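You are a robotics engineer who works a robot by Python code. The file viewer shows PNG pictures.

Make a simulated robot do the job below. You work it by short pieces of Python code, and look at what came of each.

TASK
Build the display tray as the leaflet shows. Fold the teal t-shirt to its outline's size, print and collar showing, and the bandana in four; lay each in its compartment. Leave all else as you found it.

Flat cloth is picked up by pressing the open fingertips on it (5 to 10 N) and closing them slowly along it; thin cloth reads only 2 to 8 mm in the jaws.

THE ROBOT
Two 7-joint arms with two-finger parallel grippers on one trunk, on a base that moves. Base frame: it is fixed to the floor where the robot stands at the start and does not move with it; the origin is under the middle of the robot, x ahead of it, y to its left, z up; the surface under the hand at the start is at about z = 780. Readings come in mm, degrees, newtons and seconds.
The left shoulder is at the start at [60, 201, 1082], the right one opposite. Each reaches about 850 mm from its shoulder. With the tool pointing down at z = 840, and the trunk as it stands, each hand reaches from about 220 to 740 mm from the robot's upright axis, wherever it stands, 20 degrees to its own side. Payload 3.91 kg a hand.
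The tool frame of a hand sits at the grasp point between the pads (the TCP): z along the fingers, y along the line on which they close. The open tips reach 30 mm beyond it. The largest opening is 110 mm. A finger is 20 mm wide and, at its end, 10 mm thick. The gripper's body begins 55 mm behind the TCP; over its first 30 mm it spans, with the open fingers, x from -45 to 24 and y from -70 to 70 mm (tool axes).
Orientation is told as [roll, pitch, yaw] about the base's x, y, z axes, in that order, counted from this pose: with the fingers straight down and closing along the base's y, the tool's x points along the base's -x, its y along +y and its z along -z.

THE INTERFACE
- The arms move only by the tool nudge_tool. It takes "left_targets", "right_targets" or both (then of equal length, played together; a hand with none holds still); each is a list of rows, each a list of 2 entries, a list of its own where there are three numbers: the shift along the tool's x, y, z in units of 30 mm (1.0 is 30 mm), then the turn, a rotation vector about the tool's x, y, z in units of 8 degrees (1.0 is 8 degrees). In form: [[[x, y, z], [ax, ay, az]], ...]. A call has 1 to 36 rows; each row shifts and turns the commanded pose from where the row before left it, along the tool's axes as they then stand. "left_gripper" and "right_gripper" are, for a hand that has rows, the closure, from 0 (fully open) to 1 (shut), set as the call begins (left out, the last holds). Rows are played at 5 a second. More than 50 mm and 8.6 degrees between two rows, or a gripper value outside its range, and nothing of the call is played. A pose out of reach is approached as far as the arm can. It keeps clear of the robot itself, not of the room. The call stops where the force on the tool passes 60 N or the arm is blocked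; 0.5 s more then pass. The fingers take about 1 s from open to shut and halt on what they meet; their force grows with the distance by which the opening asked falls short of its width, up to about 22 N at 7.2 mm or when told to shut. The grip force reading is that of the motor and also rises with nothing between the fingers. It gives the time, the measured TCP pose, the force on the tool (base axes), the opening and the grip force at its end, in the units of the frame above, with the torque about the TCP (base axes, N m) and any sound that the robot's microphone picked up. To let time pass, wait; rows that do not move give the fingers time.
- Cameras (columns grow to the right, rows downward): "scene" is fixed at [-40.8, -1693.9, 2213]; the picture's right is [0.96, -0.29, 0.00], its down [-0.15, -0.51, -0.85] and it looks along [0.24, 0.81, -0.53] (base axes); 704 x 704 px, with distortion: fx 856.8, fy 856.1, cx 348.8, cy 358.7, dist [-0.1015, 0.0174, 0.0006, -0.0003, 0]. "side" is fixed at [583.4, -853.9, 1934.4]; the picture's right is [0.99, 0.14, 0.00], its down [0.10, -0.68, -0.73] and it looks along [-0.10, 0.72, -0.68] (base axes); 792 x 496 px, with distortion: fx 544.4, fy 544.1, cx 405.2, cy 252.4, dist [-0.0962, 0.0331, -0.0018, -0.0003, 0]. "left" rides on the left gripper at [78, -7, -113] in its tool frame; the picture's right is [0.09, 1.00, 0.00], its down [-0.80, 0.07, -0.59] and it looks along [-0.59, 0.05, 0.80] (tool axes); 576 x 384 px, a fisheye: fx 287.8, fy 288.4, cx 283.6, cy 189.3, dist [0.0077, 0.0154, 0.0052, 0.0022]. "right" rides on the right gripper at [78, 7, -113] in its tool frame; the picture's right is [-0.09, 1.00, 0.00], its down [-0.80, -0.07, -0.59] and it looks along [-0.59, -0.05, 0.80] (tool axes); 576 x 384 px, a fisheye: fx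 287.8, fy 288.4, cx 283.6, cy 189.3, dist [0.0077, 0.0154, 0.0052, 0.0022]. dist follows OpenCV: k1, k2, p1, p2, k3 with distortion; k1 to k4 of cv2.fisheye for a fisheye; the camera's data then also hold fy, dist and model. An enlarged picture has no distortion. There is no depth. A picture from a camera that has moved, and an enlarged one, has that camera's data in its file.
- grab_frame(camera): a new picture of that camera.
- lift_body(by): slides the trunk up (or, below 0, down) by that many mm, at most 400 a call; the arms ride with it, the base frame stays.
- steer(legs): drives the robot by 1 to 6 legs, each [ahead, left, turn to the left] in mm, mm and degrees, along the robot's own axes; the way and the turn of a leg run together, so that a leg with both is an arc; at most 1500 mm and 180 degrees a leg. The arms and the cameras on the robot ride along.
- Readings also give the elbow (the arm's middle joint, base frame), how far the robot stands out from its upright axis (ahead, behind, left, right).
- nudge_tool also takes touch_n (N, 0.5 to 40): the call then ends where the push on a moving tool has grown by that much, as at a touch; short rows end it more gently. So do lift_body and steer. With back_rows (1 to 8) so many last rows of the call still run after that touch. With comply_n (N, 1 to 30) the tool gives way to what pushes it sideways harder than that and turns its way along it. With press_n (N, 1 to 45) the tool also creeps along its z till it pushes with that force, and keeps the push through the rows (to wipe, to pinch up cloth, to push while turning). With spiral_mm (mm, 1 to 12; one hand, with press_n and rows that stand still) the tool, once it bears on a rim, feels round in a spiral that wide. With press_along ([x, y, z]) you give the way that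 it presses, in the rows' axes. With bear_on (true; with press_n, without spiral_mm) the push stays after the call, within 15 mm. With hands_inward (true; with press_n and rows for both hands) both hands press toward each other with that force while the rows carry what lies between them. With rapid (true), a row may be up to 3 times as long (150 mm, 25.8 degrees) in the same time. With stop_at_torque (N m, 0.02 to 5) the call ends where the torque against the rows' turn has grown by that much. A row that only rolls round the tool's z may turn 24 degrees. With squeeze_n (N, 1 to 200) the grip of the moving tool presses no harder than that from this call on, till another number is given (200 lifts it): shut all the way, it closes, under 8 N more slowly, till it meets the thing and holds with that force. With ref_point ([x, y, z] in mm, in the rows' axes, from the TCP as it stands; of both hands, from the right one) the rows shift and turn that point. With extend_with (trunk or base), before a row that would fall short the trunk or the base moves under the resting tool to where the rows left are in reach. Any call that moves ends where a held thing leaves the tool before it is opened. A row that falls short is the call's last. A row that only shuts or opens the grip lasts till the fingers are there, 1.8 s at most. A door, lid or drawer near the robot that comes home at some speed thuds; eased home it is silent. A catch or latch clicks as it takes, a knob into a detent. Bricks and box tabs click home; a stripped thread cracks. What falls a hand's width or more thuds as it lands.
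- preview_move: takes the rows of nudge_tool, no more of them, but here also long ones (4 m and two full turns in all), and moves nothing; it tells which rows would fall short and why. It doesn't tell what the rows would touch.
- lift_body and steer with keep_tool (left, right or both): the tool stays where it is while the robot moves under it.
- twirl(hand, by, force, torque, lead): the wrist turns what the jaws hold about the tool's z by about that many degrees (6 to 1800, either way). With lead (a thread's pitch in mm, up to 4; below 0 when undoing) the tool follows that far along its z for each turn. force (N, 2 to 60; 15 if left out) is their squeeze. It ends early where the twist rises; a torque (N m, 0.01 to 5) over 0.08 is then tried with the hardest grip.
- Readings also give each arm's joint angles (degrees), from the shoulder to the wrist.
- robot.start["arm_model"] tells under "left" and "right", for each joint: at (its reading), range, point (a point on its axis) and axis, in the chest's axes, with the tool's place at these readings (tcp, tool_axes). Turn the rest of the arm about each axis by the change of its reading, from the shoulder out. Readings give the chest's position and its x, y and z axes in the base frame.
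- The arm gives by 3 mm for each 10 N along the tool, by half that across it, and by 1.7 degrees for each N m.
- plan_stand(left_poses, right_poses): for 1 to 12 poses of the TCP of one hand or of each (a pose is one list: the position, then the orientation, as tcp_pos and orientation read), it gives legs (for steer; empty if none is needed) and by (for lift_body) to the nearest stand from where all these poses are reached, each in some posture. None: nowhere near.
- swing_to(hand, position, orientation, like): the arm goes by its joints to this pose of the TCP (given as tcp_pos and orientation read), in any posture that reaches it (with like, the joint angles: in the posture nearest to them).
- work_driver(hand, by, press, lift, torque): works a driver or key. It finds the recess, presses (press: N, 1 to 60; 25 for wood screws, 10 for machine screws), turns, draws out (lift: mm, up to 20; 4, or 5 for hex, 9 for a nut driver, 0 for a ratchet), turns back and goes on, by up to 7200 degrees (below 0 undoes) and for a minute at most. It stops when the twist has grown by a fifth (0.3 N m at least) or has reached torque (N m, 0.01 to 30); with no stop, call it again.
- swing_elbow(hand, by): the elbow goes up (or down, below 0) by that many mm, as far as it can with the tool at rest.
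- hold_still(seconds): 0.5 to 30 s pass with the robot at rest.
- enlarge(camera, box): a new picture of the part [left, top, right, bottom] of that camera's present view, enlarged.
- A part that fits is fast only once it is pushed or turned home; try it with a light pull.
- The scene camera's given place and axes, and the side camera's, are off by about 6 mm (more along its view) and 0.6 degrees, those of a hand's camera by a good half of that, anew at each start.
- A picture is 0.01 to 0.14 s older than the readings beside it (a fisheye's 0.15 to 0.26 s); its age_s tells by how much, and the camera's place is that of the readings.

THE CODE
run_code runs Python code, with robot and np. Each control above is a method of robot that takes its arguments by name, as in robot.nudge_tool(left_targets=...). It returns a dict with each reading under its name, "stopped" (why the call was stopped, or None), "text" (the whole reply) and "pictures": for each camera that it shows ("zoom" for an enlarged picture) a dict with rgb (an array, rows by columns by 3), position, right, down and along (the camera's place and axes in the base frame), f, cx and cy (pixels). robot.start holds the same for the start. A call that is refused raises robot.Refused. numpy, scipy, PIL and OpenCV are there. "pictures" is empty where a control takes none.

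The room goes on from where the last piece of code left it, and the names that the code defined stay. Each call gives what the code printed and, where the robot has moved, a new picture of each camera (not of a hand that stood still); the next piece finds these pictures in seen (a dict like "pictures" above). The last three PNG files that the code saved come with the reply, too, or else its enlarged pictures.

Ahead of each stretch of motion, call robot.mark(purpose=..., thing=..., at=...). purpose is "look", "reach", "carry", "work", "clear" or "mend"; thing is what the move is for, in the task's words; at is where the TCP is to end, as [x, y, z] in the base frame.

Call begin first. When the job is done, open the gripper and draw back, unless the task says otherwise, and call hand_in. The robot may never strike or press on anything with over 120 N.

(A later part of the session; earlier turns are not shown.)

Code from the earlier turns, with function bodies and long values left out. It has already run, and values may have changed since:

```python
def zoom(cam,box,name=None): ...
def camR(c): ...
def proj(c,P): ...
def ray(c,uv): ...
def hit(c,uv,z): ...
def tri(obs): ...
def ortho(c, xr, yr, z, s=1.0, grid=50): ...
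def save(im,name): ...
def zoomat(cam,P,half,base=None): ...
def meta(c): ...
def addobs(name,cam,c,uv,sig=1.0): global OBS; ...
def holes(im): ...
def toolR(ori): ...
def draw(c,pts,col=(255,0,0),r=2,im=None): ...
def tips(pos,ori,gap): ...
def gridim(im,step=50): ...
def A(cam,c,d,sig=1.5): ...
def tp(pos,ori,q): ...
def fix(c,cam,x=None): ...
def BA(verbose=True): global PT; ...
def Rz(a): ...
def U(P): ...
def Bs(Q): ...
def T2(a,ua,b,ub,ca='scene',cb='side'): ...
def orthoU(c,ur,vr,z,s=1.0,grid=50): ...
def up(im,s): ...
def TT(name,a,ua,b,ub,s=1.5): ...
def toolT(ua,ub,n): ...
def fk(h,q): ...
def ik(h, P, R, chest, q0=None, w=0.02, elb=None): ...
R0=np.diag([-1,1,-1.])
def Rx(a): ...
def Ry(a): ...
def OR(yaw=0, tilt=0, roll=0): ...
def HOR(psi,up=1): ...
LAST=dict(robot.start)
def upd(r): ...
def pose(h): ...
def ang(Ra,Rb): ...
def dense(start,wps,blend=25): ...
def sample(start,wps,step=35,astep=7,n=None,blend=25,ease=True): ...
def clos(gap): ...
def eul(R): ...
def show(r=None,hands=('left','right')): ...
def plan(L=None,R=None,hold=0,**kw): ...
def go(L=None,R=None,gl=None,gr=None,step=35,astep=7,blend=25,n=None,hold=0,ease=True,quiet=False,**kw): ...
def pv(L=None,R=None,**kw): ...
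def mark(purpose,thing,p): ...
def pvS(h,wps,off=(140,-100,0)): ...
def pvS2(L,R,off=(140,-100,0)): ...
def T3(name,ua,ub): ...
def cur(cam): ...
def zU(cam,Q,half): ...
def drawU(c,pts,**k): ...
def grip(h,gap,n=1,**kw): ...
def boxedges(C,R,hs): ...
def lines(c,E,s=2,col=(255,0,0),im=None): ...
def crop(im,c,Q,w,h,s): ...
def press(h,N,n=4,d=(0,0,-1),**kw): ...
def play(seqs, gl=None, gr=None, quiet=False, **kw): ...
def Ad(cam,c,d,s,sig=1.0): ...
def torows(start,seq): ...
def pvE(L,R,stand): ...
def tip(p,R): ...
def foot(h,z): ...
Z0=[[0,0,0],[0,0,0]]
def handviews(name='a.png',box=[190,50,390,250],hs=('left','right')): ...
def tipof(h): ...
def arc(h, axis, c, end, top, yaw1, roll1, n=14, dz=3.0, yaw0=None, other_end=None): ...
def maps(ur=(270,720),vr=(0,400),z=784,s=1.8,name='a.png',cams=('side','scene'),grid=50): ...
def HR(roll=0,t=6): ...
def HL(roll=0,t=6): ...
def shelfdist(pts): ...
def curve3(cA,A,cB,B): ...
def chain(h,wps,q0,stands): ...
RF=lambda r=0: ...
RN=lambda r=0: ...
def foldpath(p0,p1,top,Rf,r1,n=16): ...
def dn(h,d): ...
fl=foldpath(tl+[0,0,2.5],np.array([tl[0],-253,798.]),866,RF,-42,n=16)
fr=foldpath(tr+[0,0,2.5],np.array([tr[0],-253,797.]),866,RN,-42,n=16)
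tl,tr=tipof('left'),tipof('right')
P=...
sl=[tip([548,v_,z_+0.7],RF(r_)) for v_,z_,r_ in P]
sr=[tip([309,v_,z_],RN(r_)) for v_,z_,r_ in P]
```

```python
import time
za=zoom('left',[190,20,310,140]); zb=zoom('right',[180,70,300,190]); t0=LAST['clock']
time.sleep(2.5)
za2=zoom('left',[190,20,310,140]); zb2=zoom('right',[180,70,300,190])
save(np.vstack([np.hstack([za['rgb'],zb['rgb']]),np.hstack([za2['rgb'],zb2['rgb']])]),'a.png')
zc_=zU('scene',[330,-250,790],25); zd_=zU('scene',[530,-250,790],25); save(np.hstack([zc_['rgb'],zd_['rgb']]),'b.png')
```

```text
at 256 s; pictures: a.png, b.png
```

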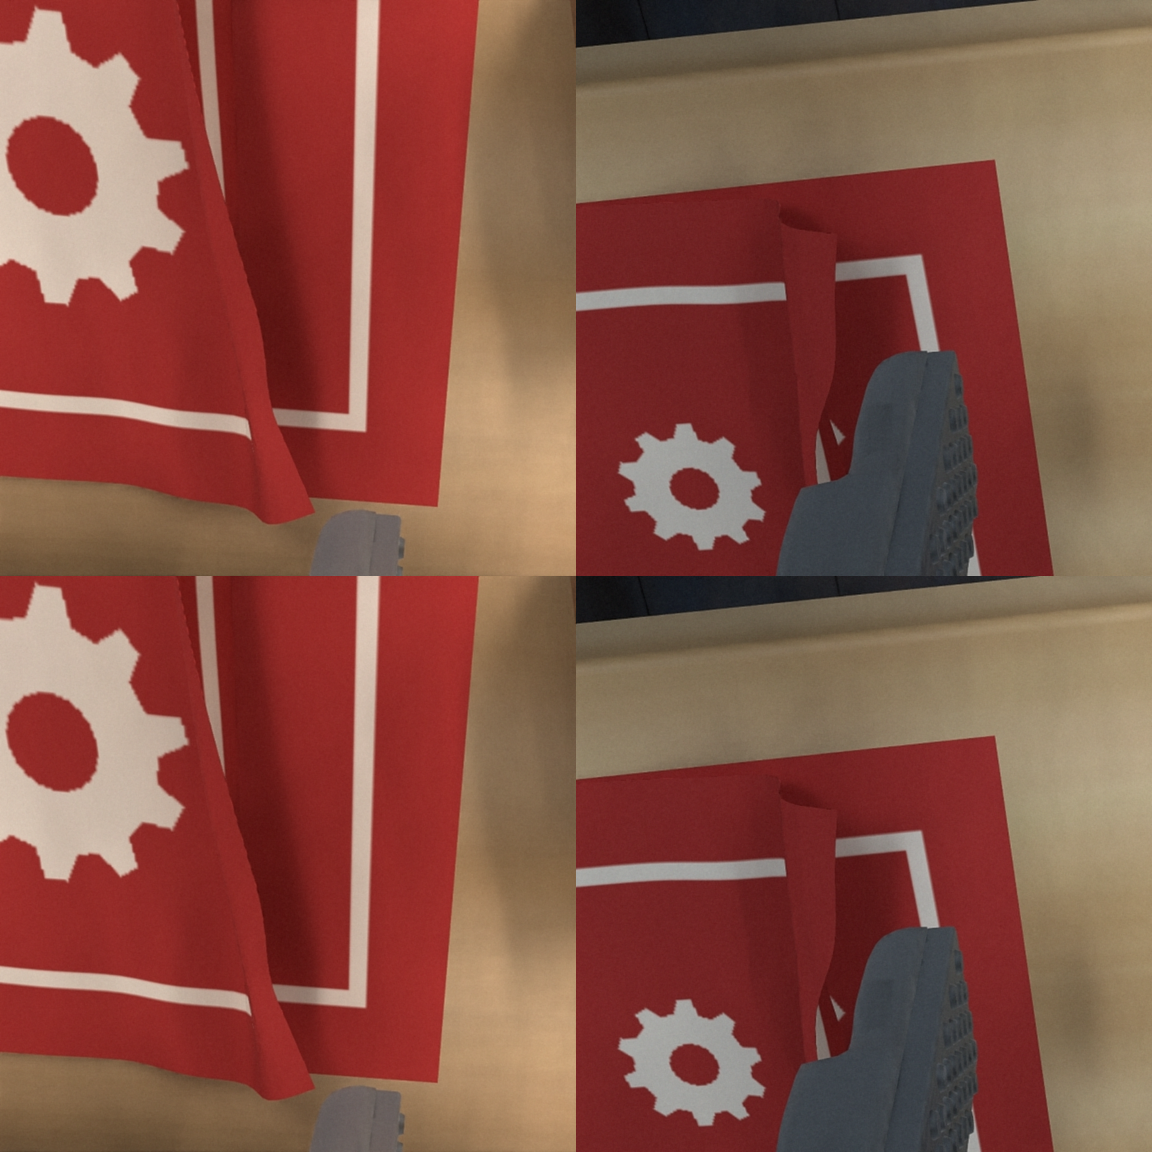

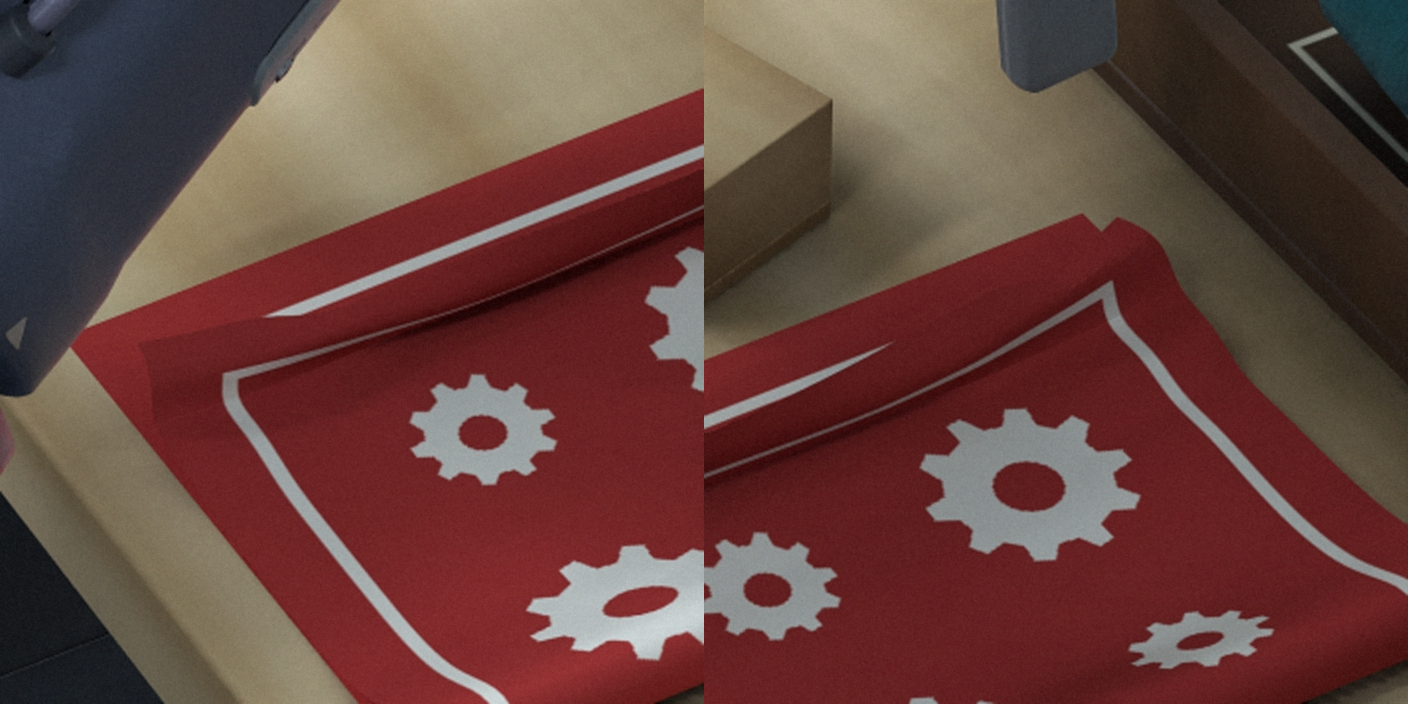

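```python
RI=lambda yaw,lean=15,t=0: Ry(-lean)@Rx(-t)@Rz(yaw)@R0
print(RI(-90,0,9)[:,2],HL(0,9)[:,2],ang(RI(-90,0,9),HL(0,9)),ang(RI(0,15),OR(0,15)))
Lw=[tip((551,-245,822),RI(-12,10)),tip((551,-248,800),RI(-20,13)),tip((549,-235,787),RI(-28,15)),tip((470,-234,787),RI(-55,15))]
Rw=[tip((330,-300,850),OR(25,3,0)),tip((400,-385,845),HR(0,9))]
pv(Lw,Rw,step=20,astep=7.5,blend=6)
a=plan(Lw,Rw,step=20,astep=7.5,blend=6); n=len(a['left_targets'])
sl=sample(pose('left'),Lw,n=n,step=20,astep=7.5,blend=6); sr=sample(pose('right'),Rw,n=n,step=20,astep=7.5,blend=6)
print([ (a_[0]+30*a_[1][:,2]).round().tolist() for a_ in sl])
print([round(np.linalg.norm(a_[0]-b_[0])) for a_,b_ in zip(sl,sr)])
```

```text
[ 0.  -0.2 -1. ] [ 0.  -0.2 -1. ] 1.9963475537647316e-15 0.0
16 rows: every row is in reach
[[549.0, -211.0, 829.0], [549.0, -222.0, 827.0], [550.0, -233.0, 825.0], [551.0, -243.0, 822.0], [551.0, -246.0, 812.0], [551.0, -248.0, 801.0], [550.0, -242.0, 794.0], [549.0, -236.0, 788.0], [538.0, -235.0, 787.0], [527.0, -235.0, 787.0], [516.0, -235.0, 787.0], [505.0, -234.0, 787.0], [494.0, -234.0, 787.0], [482.0, -234.0, 787.0], [474.0, -234.0, 787.0], [470.0, -234.0, 787.0]]
[234, 231, 229, 226, 226, 226, 224, 222, 211, 200, 191, 184, 180, 177, 177, 178]
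at 256 s; pictures: scene, side
```

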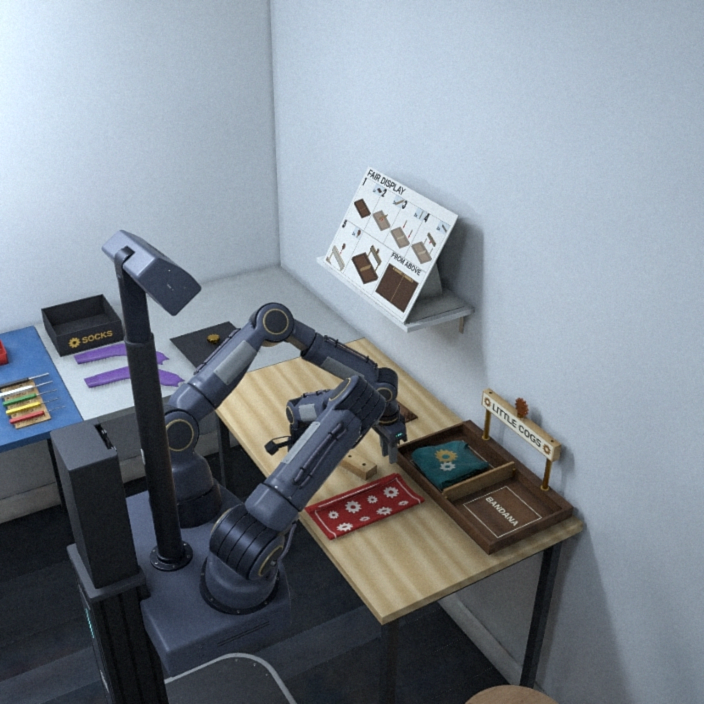

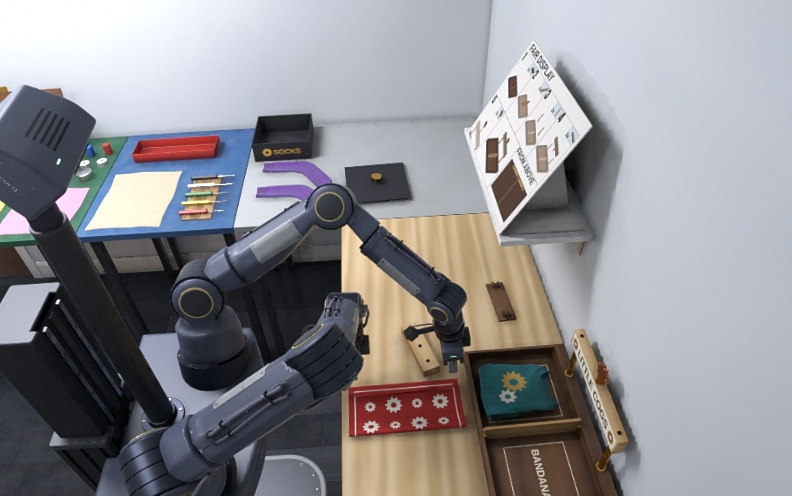

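```python
Lw=[tip((551,-249,822),RI(-12,10)),tip((551,-253,799),RI(-20,13)),tip((549,-235,787),RI(-28,15)),tip((470,-234,787),RI(-55,15))]
mark('work','bandana',Lw[-1][0])
r=go(Lw,Rw,gl=2,gr=28,step=22,astep=8,blend=6); print(tipof('left'),tipof('right'))
maps((260,620),(-400,-170),783,2.6,'a.png')
handviews('b.png',[120,0,460,260],hs=('left',))
```

```text
left p [ 462.4 -234.1  816. ] rpy [ 12.5  -8.4 -55.8] F [ 0.9 -0.2 -0.6] T [0.03, 0.09, 0.01] gap 0.0 gf 0.1 elb [ 283.7  -73.7 1252. ] q [  0.9  57.4  13.9  99.  -75.8  33.5  15.8]
right p [ 400.7 -390.   875.4] rpy [ 0.1 -9.  89.9] F [-0.4 -0.1  0.3] T [0.02, -0.07, -0.01] gap 28.0 gf 0.1 elb [ 285.7 -678.6 1216. ] q [ 16.4  59.4  45.4 101.3 -65.2  55.8 -25.7]
t 259.6 chest [ -54.8 -345.4 1082.5]
  | left joints allow a turn about the tool's z of: [190.0, -270.0]
  | right joints allow a turn about the tool's z of: [290.0, -150.0]
[ 470.2 -234.   787. ] [ 400.7 -385.3  845.8]
at 260 s; pictures: scene, right, left, side, a.png, b.png
```

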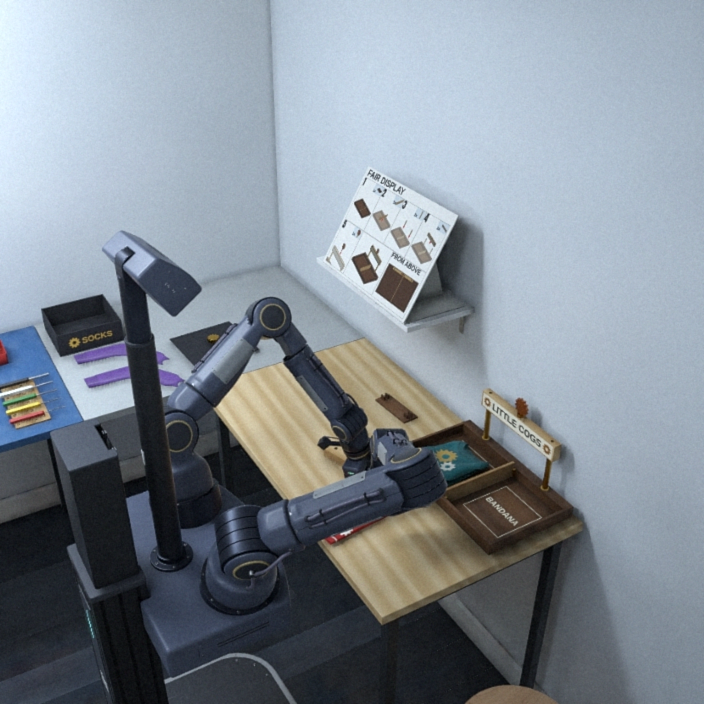

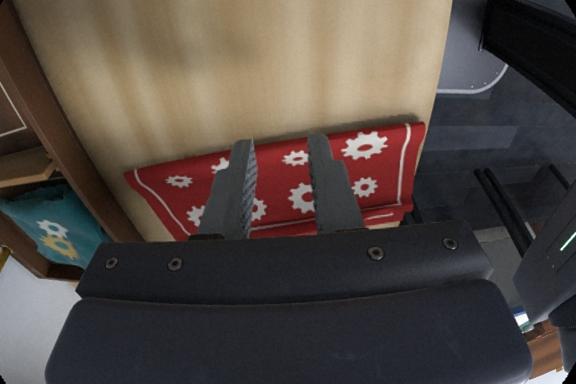

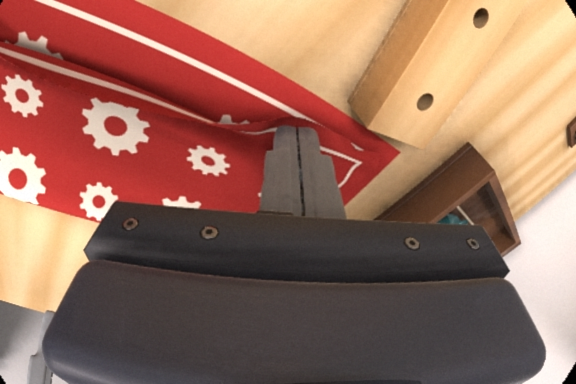

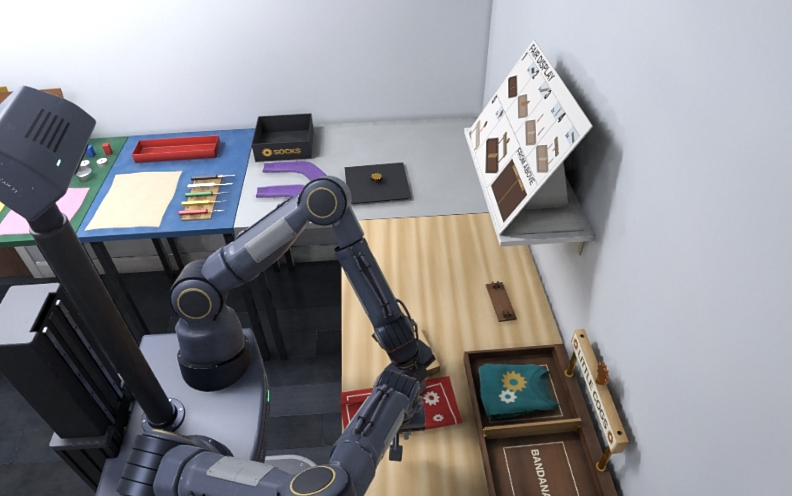

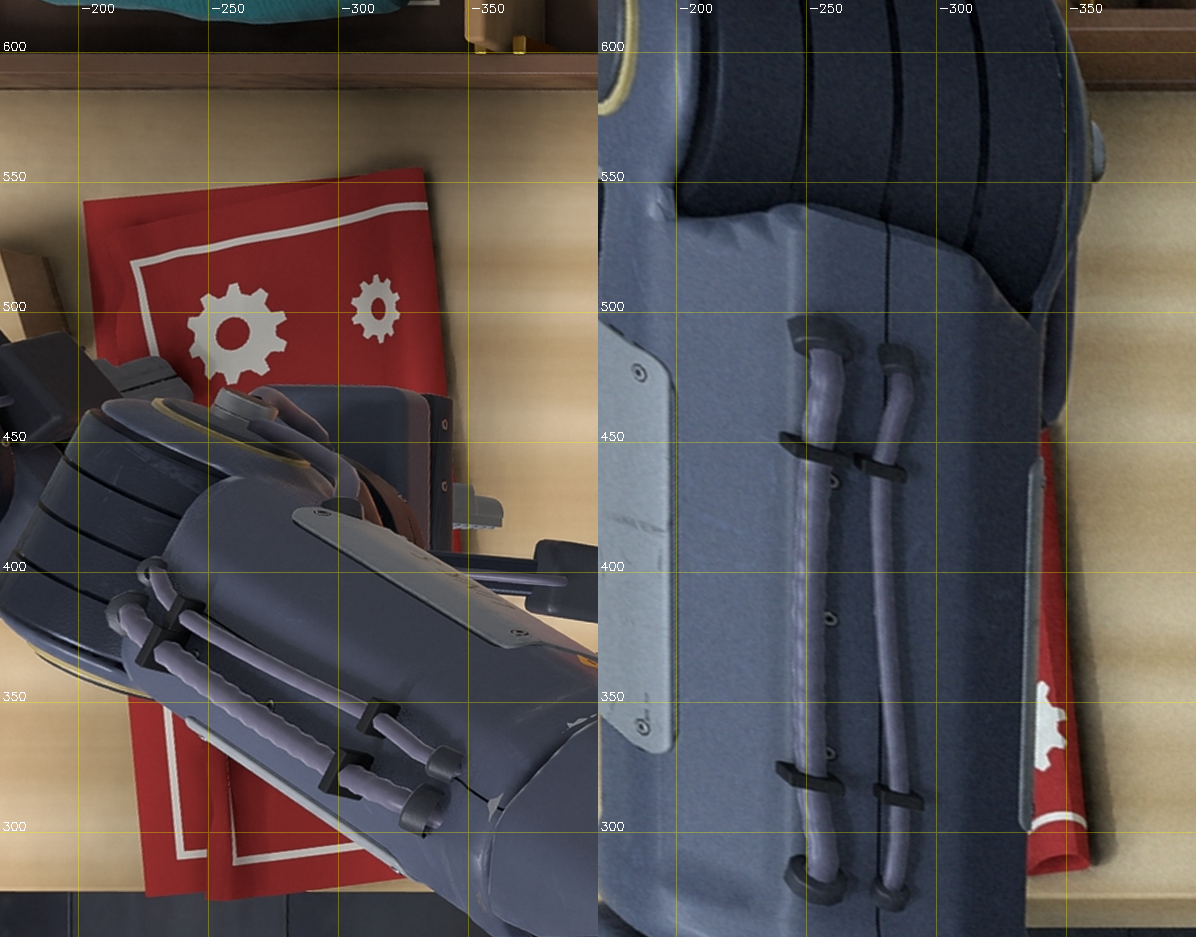

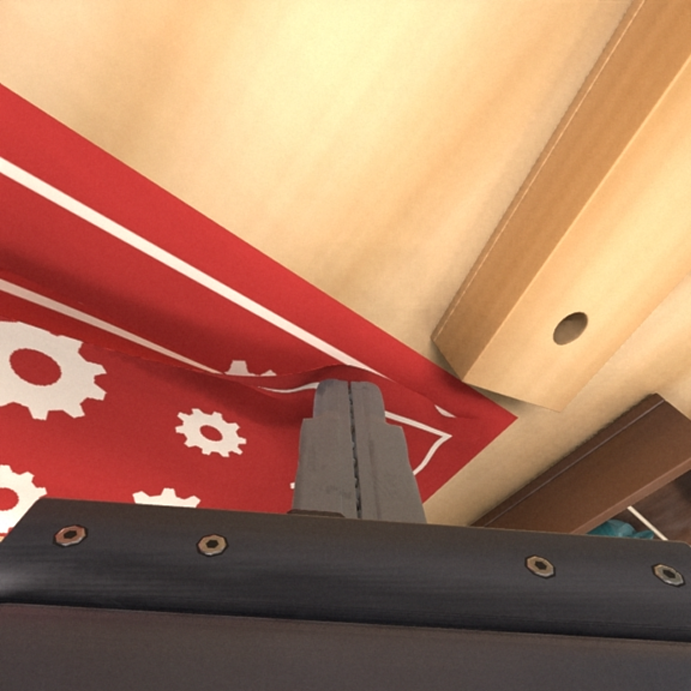

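```python
cl=fix(cur('left'),'left'); cr=fix(cur('right'),'right')
a=orthoU(cl,(250,600),(-400,-170),782,2.6,50); b=orthoU(cr,(250,600),(-400,-170),782,2.6,50)
save(np.hstack([a,b]),'a.png')
z1=zoom('right',[330,100,450,240]); z2=zoom('left',[0,0,240,200]); save(np.hstack([z1['rgb'],z2['rgb']]),'b.png')
```

```text
at 260 s; pictures: a.png, b.png
```

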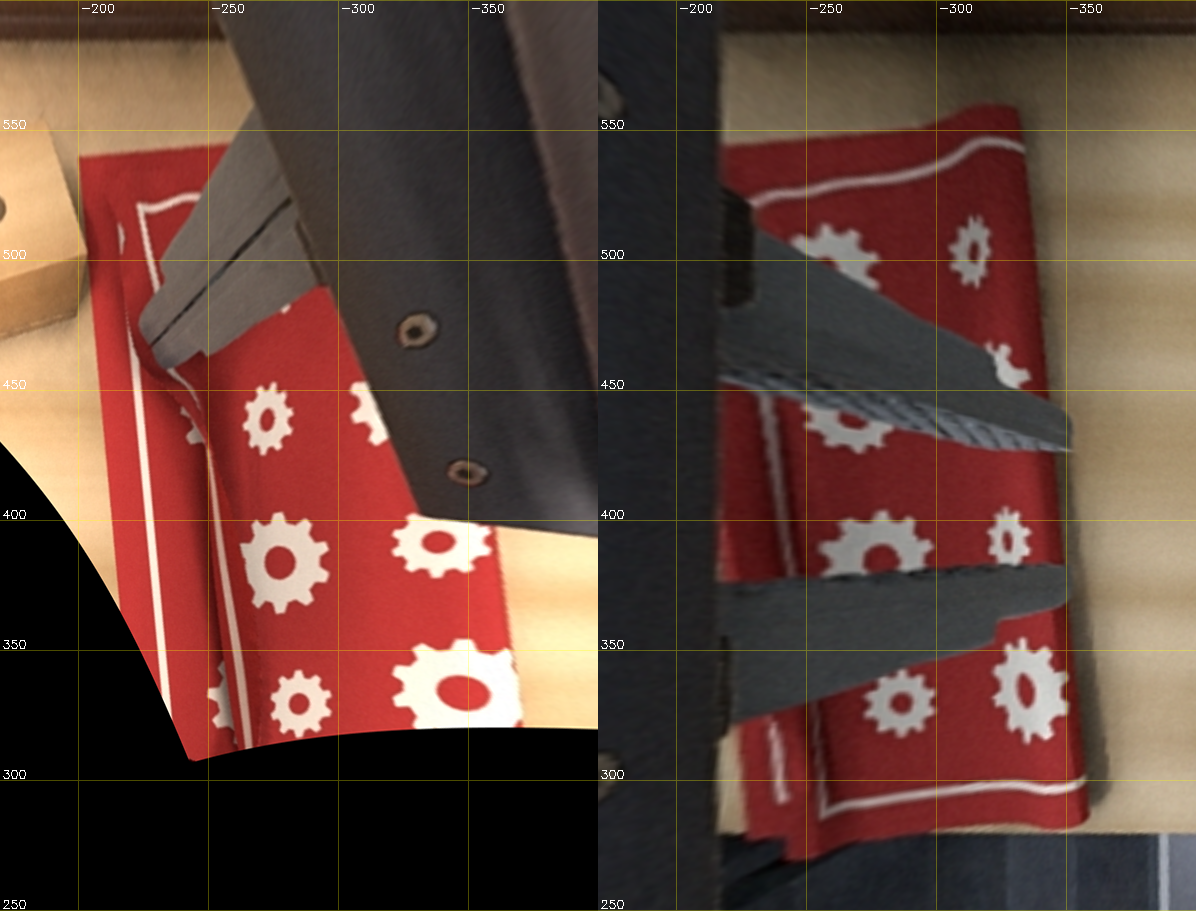

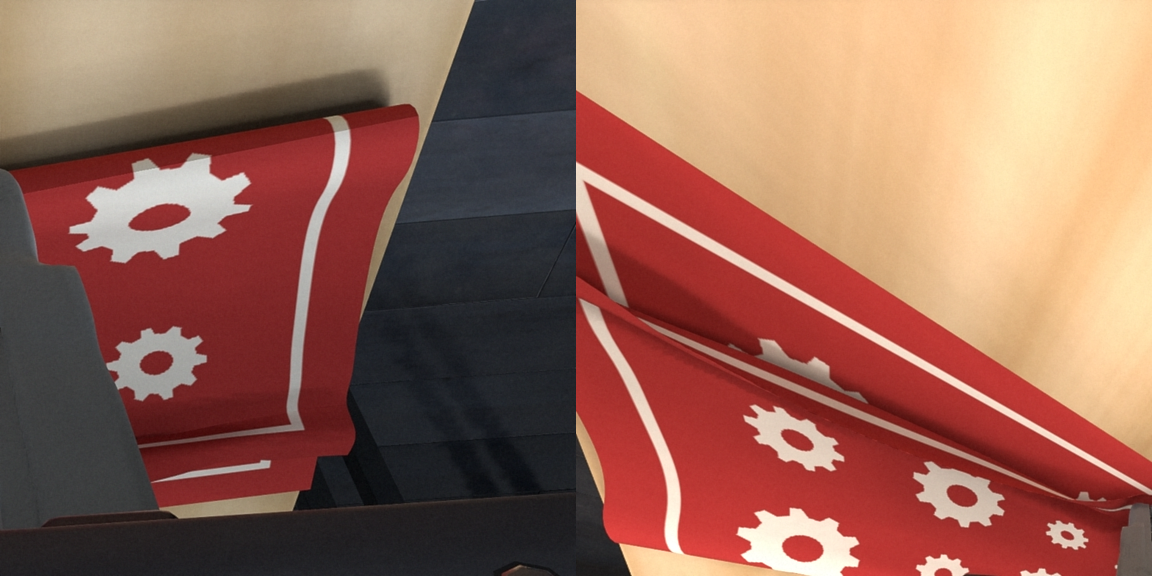

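```python
YB=5.0
BL=lambda roll=0,yaw=YB,t=8: Rz(yaw)@HL(roll,t)
BR=lambda roll=0,yaw=YB,t=8: Rz(yaw)@HR(roll,t)
Lp=[((469,-238,800),RI(-58,13,1)),((462,-246,814),RI(-63,10,3)),((445,-260,818),RI(-70,7,5)),((425,-270,814),RI(-77,4,7)),((413,-273,805),RI(-83,1,8)),((411,-272,797),BL()),((410,-262,794),BL()),((409.5,-252,791),BL()),((408.5,-243,788),BL()),((408,-239,786.5),BL())]
Rp=[((401,-385,843),0),((403,-384,840),.5),((406,-382,836),1),((410,-380,830),2),((414,-377,823),3),((417,-373,816),4),((418,-362,810),5),((418,-349,804),5),((418,-337,798),5),((418,-331,794),5)]
sl=[tip(p,R) for p,R in Lp]; sr=[tip(p,BR(0,y)) for p,y in Rp]
print([round(ang(a_[1],b_[1]),1) for a_,b_ in zip([pose('left')]+sl,sl)])
# later lay poses, for reach
lay=[(tip((412,-239,930),BL()),tip((420,-331,930),BR())),(tip((778,-434,915),BL(-52,0)),tip((778,-526,915),BR(-52,0))),(tip((650,-434,810),BL(-45,0)),tip((650,-526,810),BR(-45,0)))]
r=robot.preview_move(left_targets=torows(pose('left'),sl+[x[0] for x in lay]),right_targets=torows(pose('right'),sr+[x[1] for x in lay])); print(r['text'])
```

```text
[np.float64(3.9), np.float64(6.1), np.float64(7.7), np.float64(7.6), np.float64(6.4), np.float64(1.9), np.float64(0.0), np.float64(0.0), np.float64(0.0), np.float64(0.0)]
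every row is in reach
at 260 s; pictures: scene, side
```

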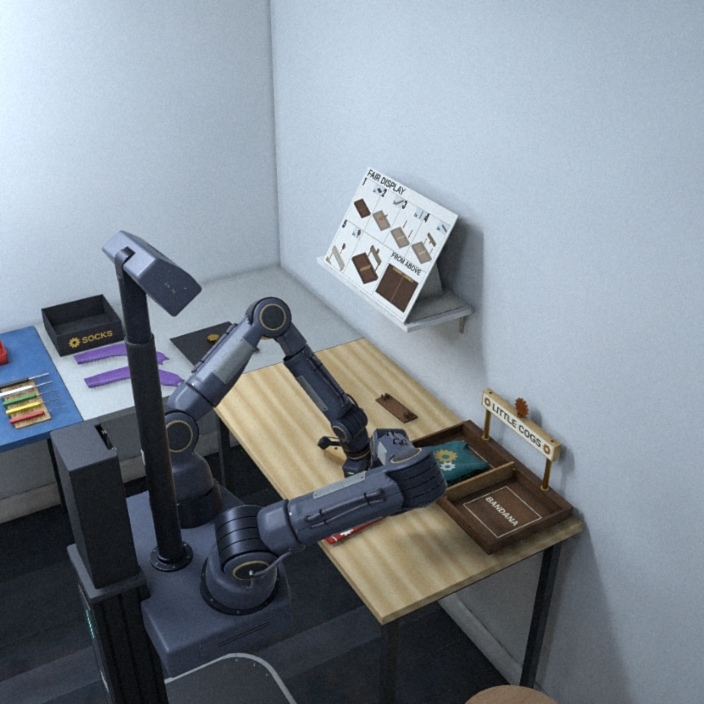

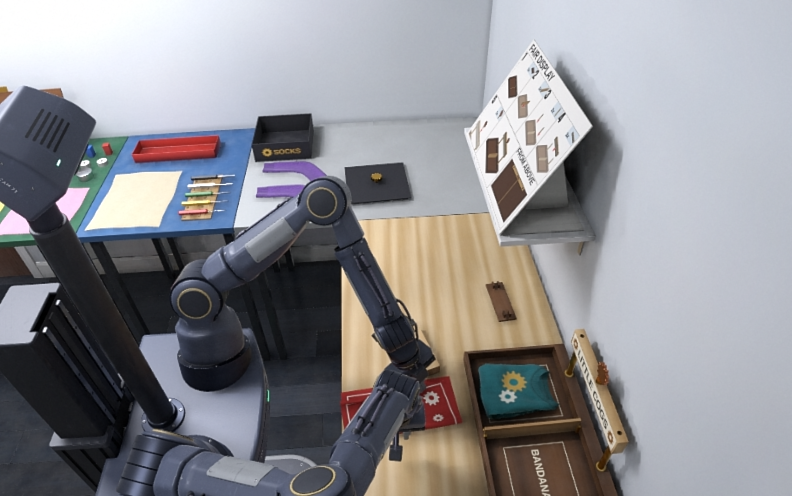

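```python
Rp=[((401,-385,844),0),((403,-384,842),.5),((406,-382,839),1),((410,-380,835),2),((414,-377,831),3),((417,-373,826),4),((418,-362,820),5),((418,-349,814),5),((418,-336,808),5),((418,-331,798),5)]
sr=[tip(p,BR(0,y)) for p,y in Rp]
mark('reach','bandana',sl[-1][0])
r=play({'left':sl,'right':sr},gl=28); print(tipof('left'),tipof('right'))
cl=fix(cur('left'),'left'); cr=fix(cur('right'),'right')
a=orthoU(cl,(250,600),(-400,-170),782,2.2,50); b=orthoU(cr,(250,600),(-400,-170),782,2.2,50)
save(np.hstack([a,b]),'a.png'); handviews('b.png',[170,30,410,230])
```

```text
left p [ 407.2 -233.1  815.7] rpy [  0.   -8.3 -85.2] F [ 0.7 -0.3 -0.3] T [0.04, 0.06, 0.0] gap 28.0 gf 0.1 elb [ 274.2   -3.8 1222. ] q [ 16.1  58.2  29.4 101.6 -62.   42.3 -31.7]
right p [ 418.1 -333.9  827.4] rpy [-0.3 -8.1 94.9] F [-0.3 -0.3  0.4] T [0.05, -0.04, 0.0] gap 28.0 gf 0.1 elb [ 320.3 -622.  1177. ] q [  7.7  69.9  40.9  91.6 -68.7  55.  -27.3]
t 261.9 chest [ -54.7 -344.9 1081.9]
  | left joints allow a turn about the tool's z of: [140.0, -300.0]
  | right joints allow a turn about the tool's z of: [170.0, -140.0]
[ 407.6 -237.4  786. ] [ 417.9 -329.7  797.7]
at 262 s; pictures: scene, right, left, side, a.png, b.png
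```

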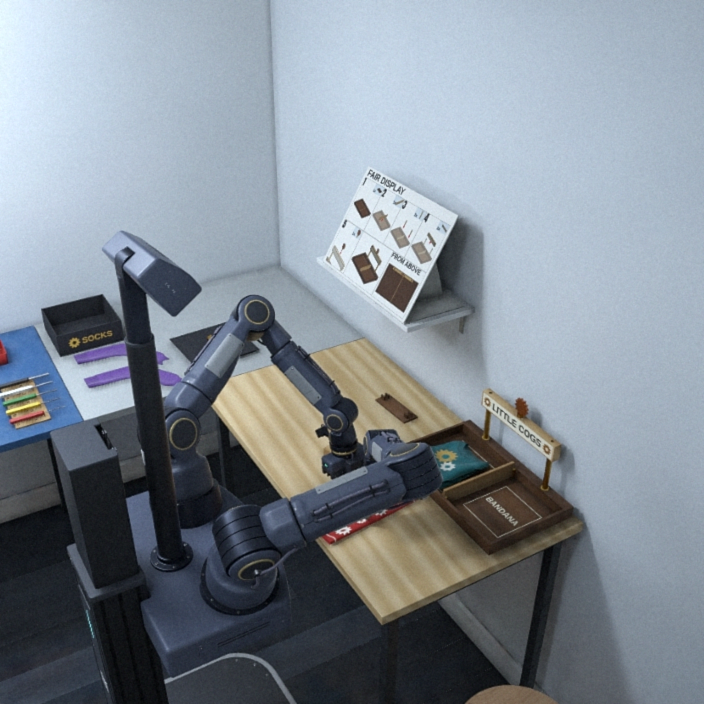

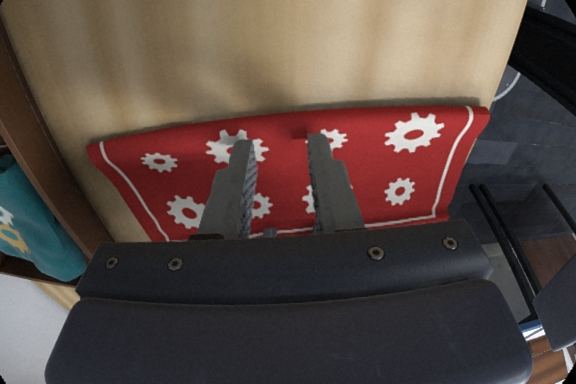

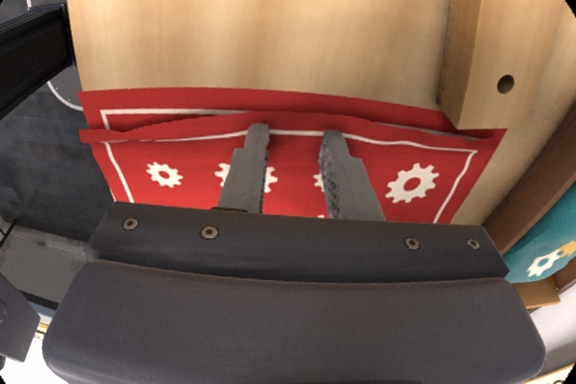

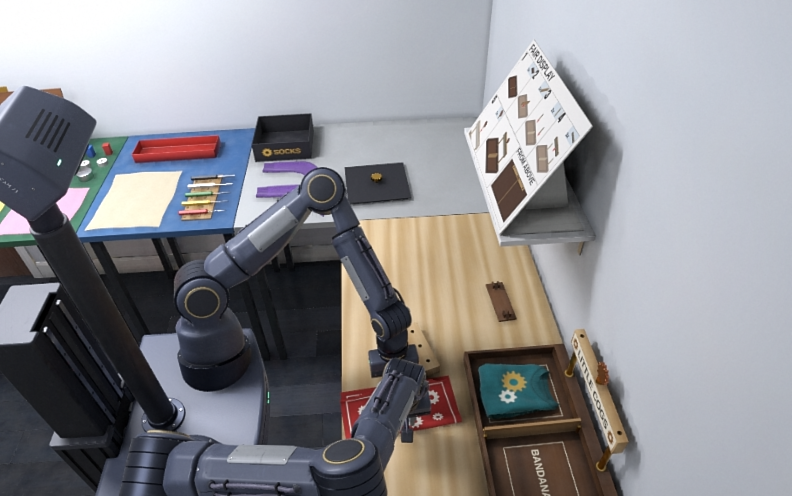

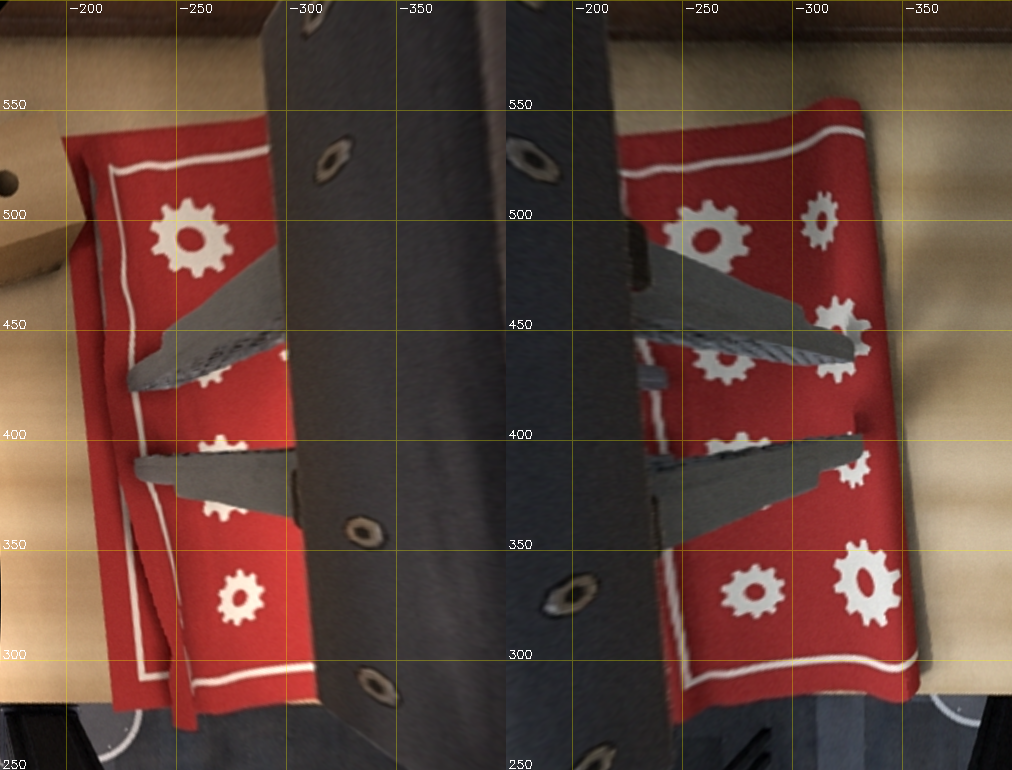

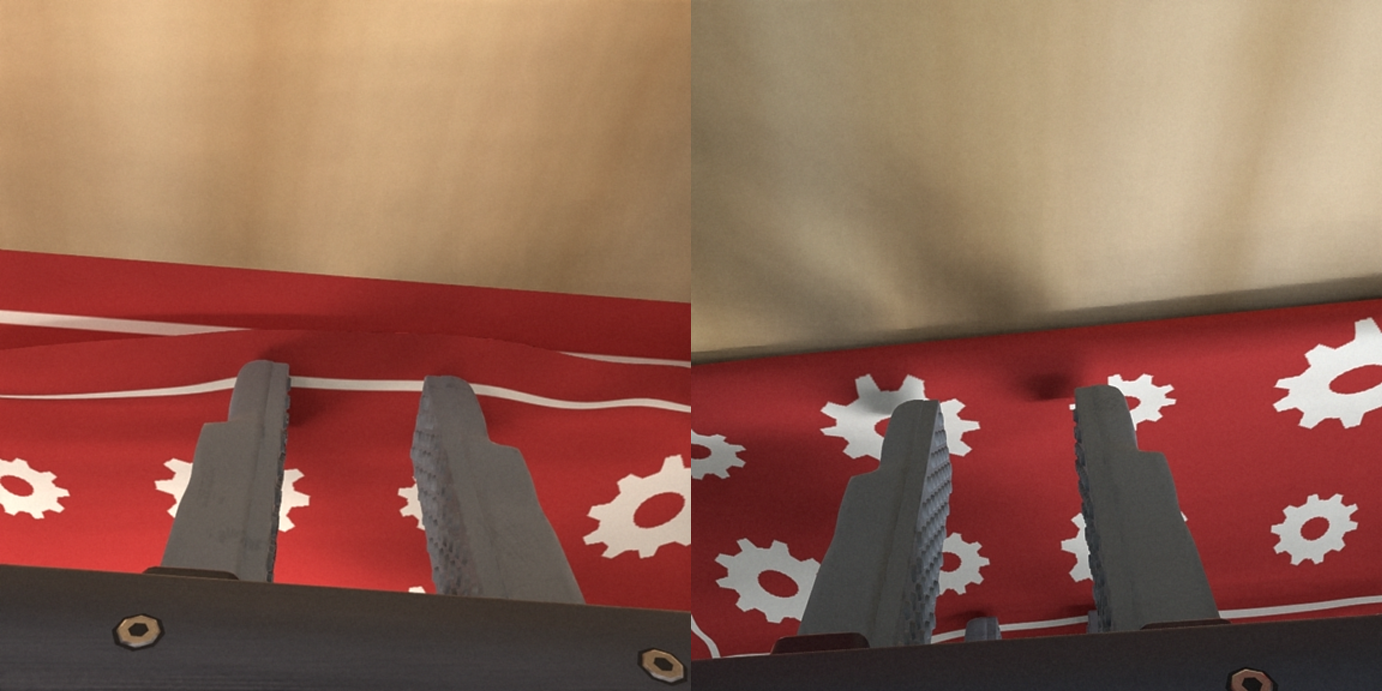

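```python
r=upd(robot.nudge_tool(left_targets=[Z0,Z0]+[Z0]*6,right_targets=[dn('right',[0,2,-7]),dn('right',[0,1,-5])]+[Z0]*6,press_n=7)); show(r,['left','right']); print(tipof('left'),tipof('right'))
z0=handviews('a.png',[170,30,410,230])
```

```text
left p [ 407.8 -234.2  812.3] rpy [  0.1  -8.1 -85.3] F [0.2 1.2 6.5] T [0.06, 0.11, 0.0] gap 28.0 gf 0.0 elb [ 276.7   -6.4 1220. ] q [ 15.7  58.7  29.  101.2 -62.4  42.1 -31.4]
right p [ 417.8 -330.   812.3] rpy [-0.3 -8.  94.9] F [ 0.3 -1.3  5.7] T [-0.03, 0.04, 0.02] gap 28.0 gf 0.0 elb [ 324.8 -615.8 1168. ] q [  7.1  71.8  39.5  90.6 -69.8  53.6 -26.8]
t 263.6 chest [ -55.4 -345.1 1081.9]
  | left_mean force: [0.01, 1.35, 7.06]
  | right_mean force: [0.24, -1.74, 7.21]
  | left joints allow a turn about the tool's z of: [140.0, -160.0]
  | right joints allow a turn about the tool's z of: [160.0, -150.0]
[ 408.2 -238.4  782.6] [ 417.6 -325.9  782.6]
at 264 s; pictures: scene, right, left, side, a.png
```

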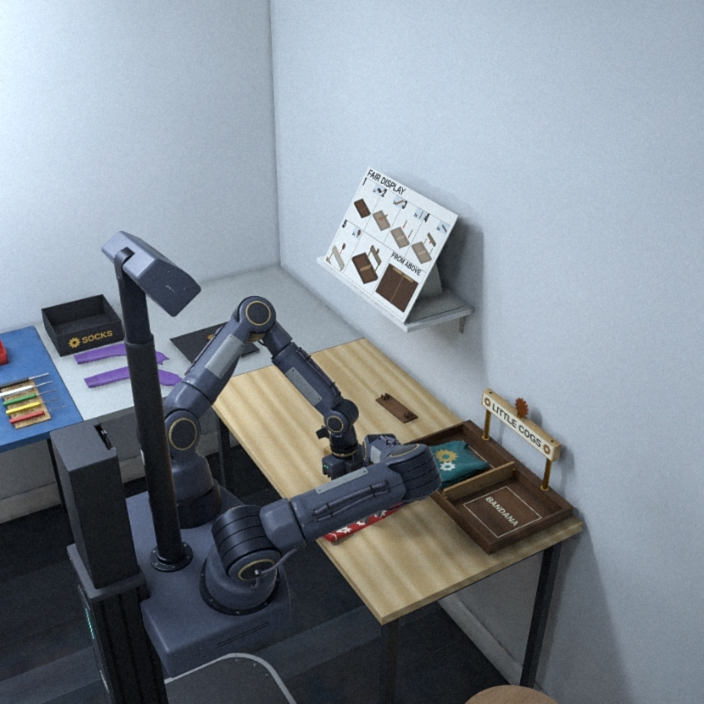

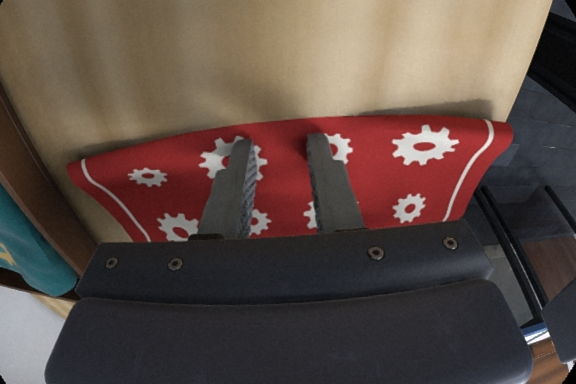

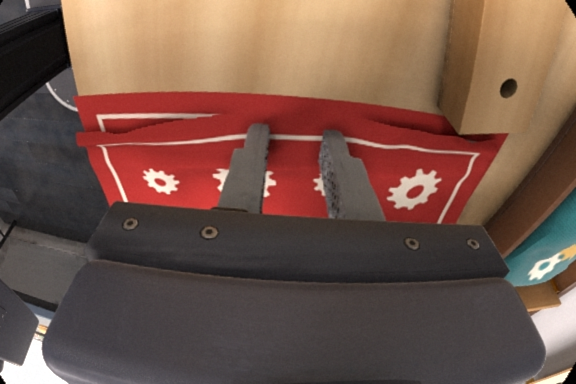

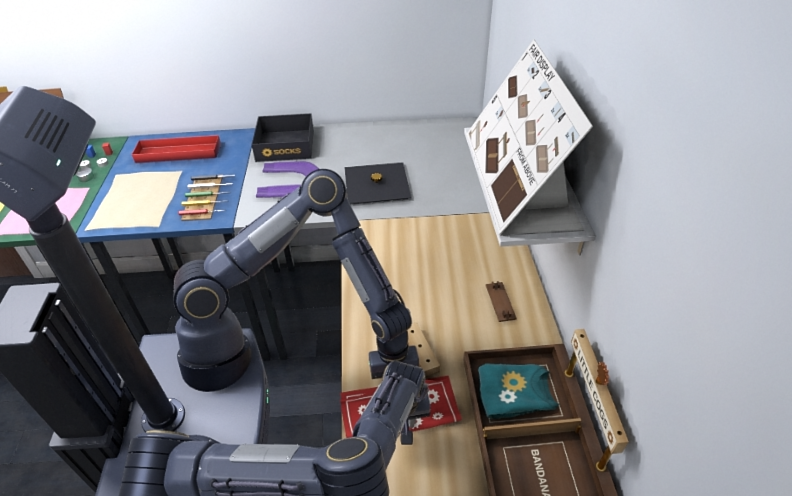

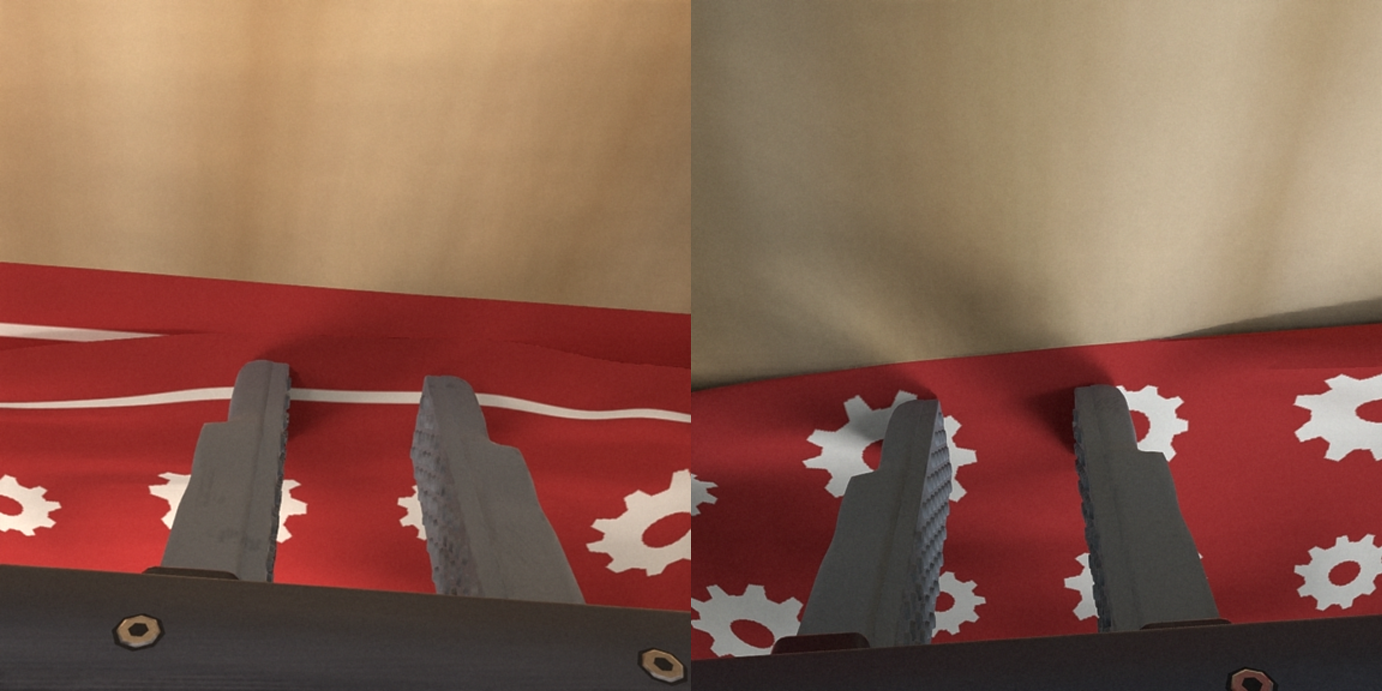

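```python
r=upd(robot.nudge_tool(left_targets=[Z0]*8,right_targets=[Z0]*8,left_gripper=1,right_gripper=1,press_n=7,squeeze_n=7.5)); show(r,['left','right']); print(tipof('left'),tipof('right'))
z0=handviews('a.png',[200,50,380,200])
```

```text
left p [ 408.  -235.2  812.3] rpy [  0.1  -8.3 -85.3] F [-0.9  0.1  9.5] T [0.07, 0.17, 0.0] gap 2.0 gf 6.5 elb [ 276.7   -6.4 1220. ] q [ 15.6  58.8  28.9 101.1 -62.3  41.9 -31.5]
right p [ 418.2 -329.3  812.2] rpy [-0.3 -8.1 94.9] F [ 0.4 -0.8  5.9] T [-0.02, -0.03, 0.01] gap 2.0 gf 6.8 elb [ 325.  -614.9 1168. ] q [  7.   71.8  39.4  90.5 -69.7  53.5 -26.9]
t 267.4 chest [ -55.6 -345.1 1082. ]
  | left_mean force: [-0.26, -0.48, 6.96]
  | right_mean force: [0.52, -0.79, 6.9]
  | left joints allow a turn about the tool's z of: [140.0, -160.0]
  | right joints allow a turn about the tool's z of: [160.0, -140.0]
[ 408.5 -239.5  782.6] [ 418.  -325.1  782.5]
at 267 s; pictures: scene, right, left, side, a.png
```

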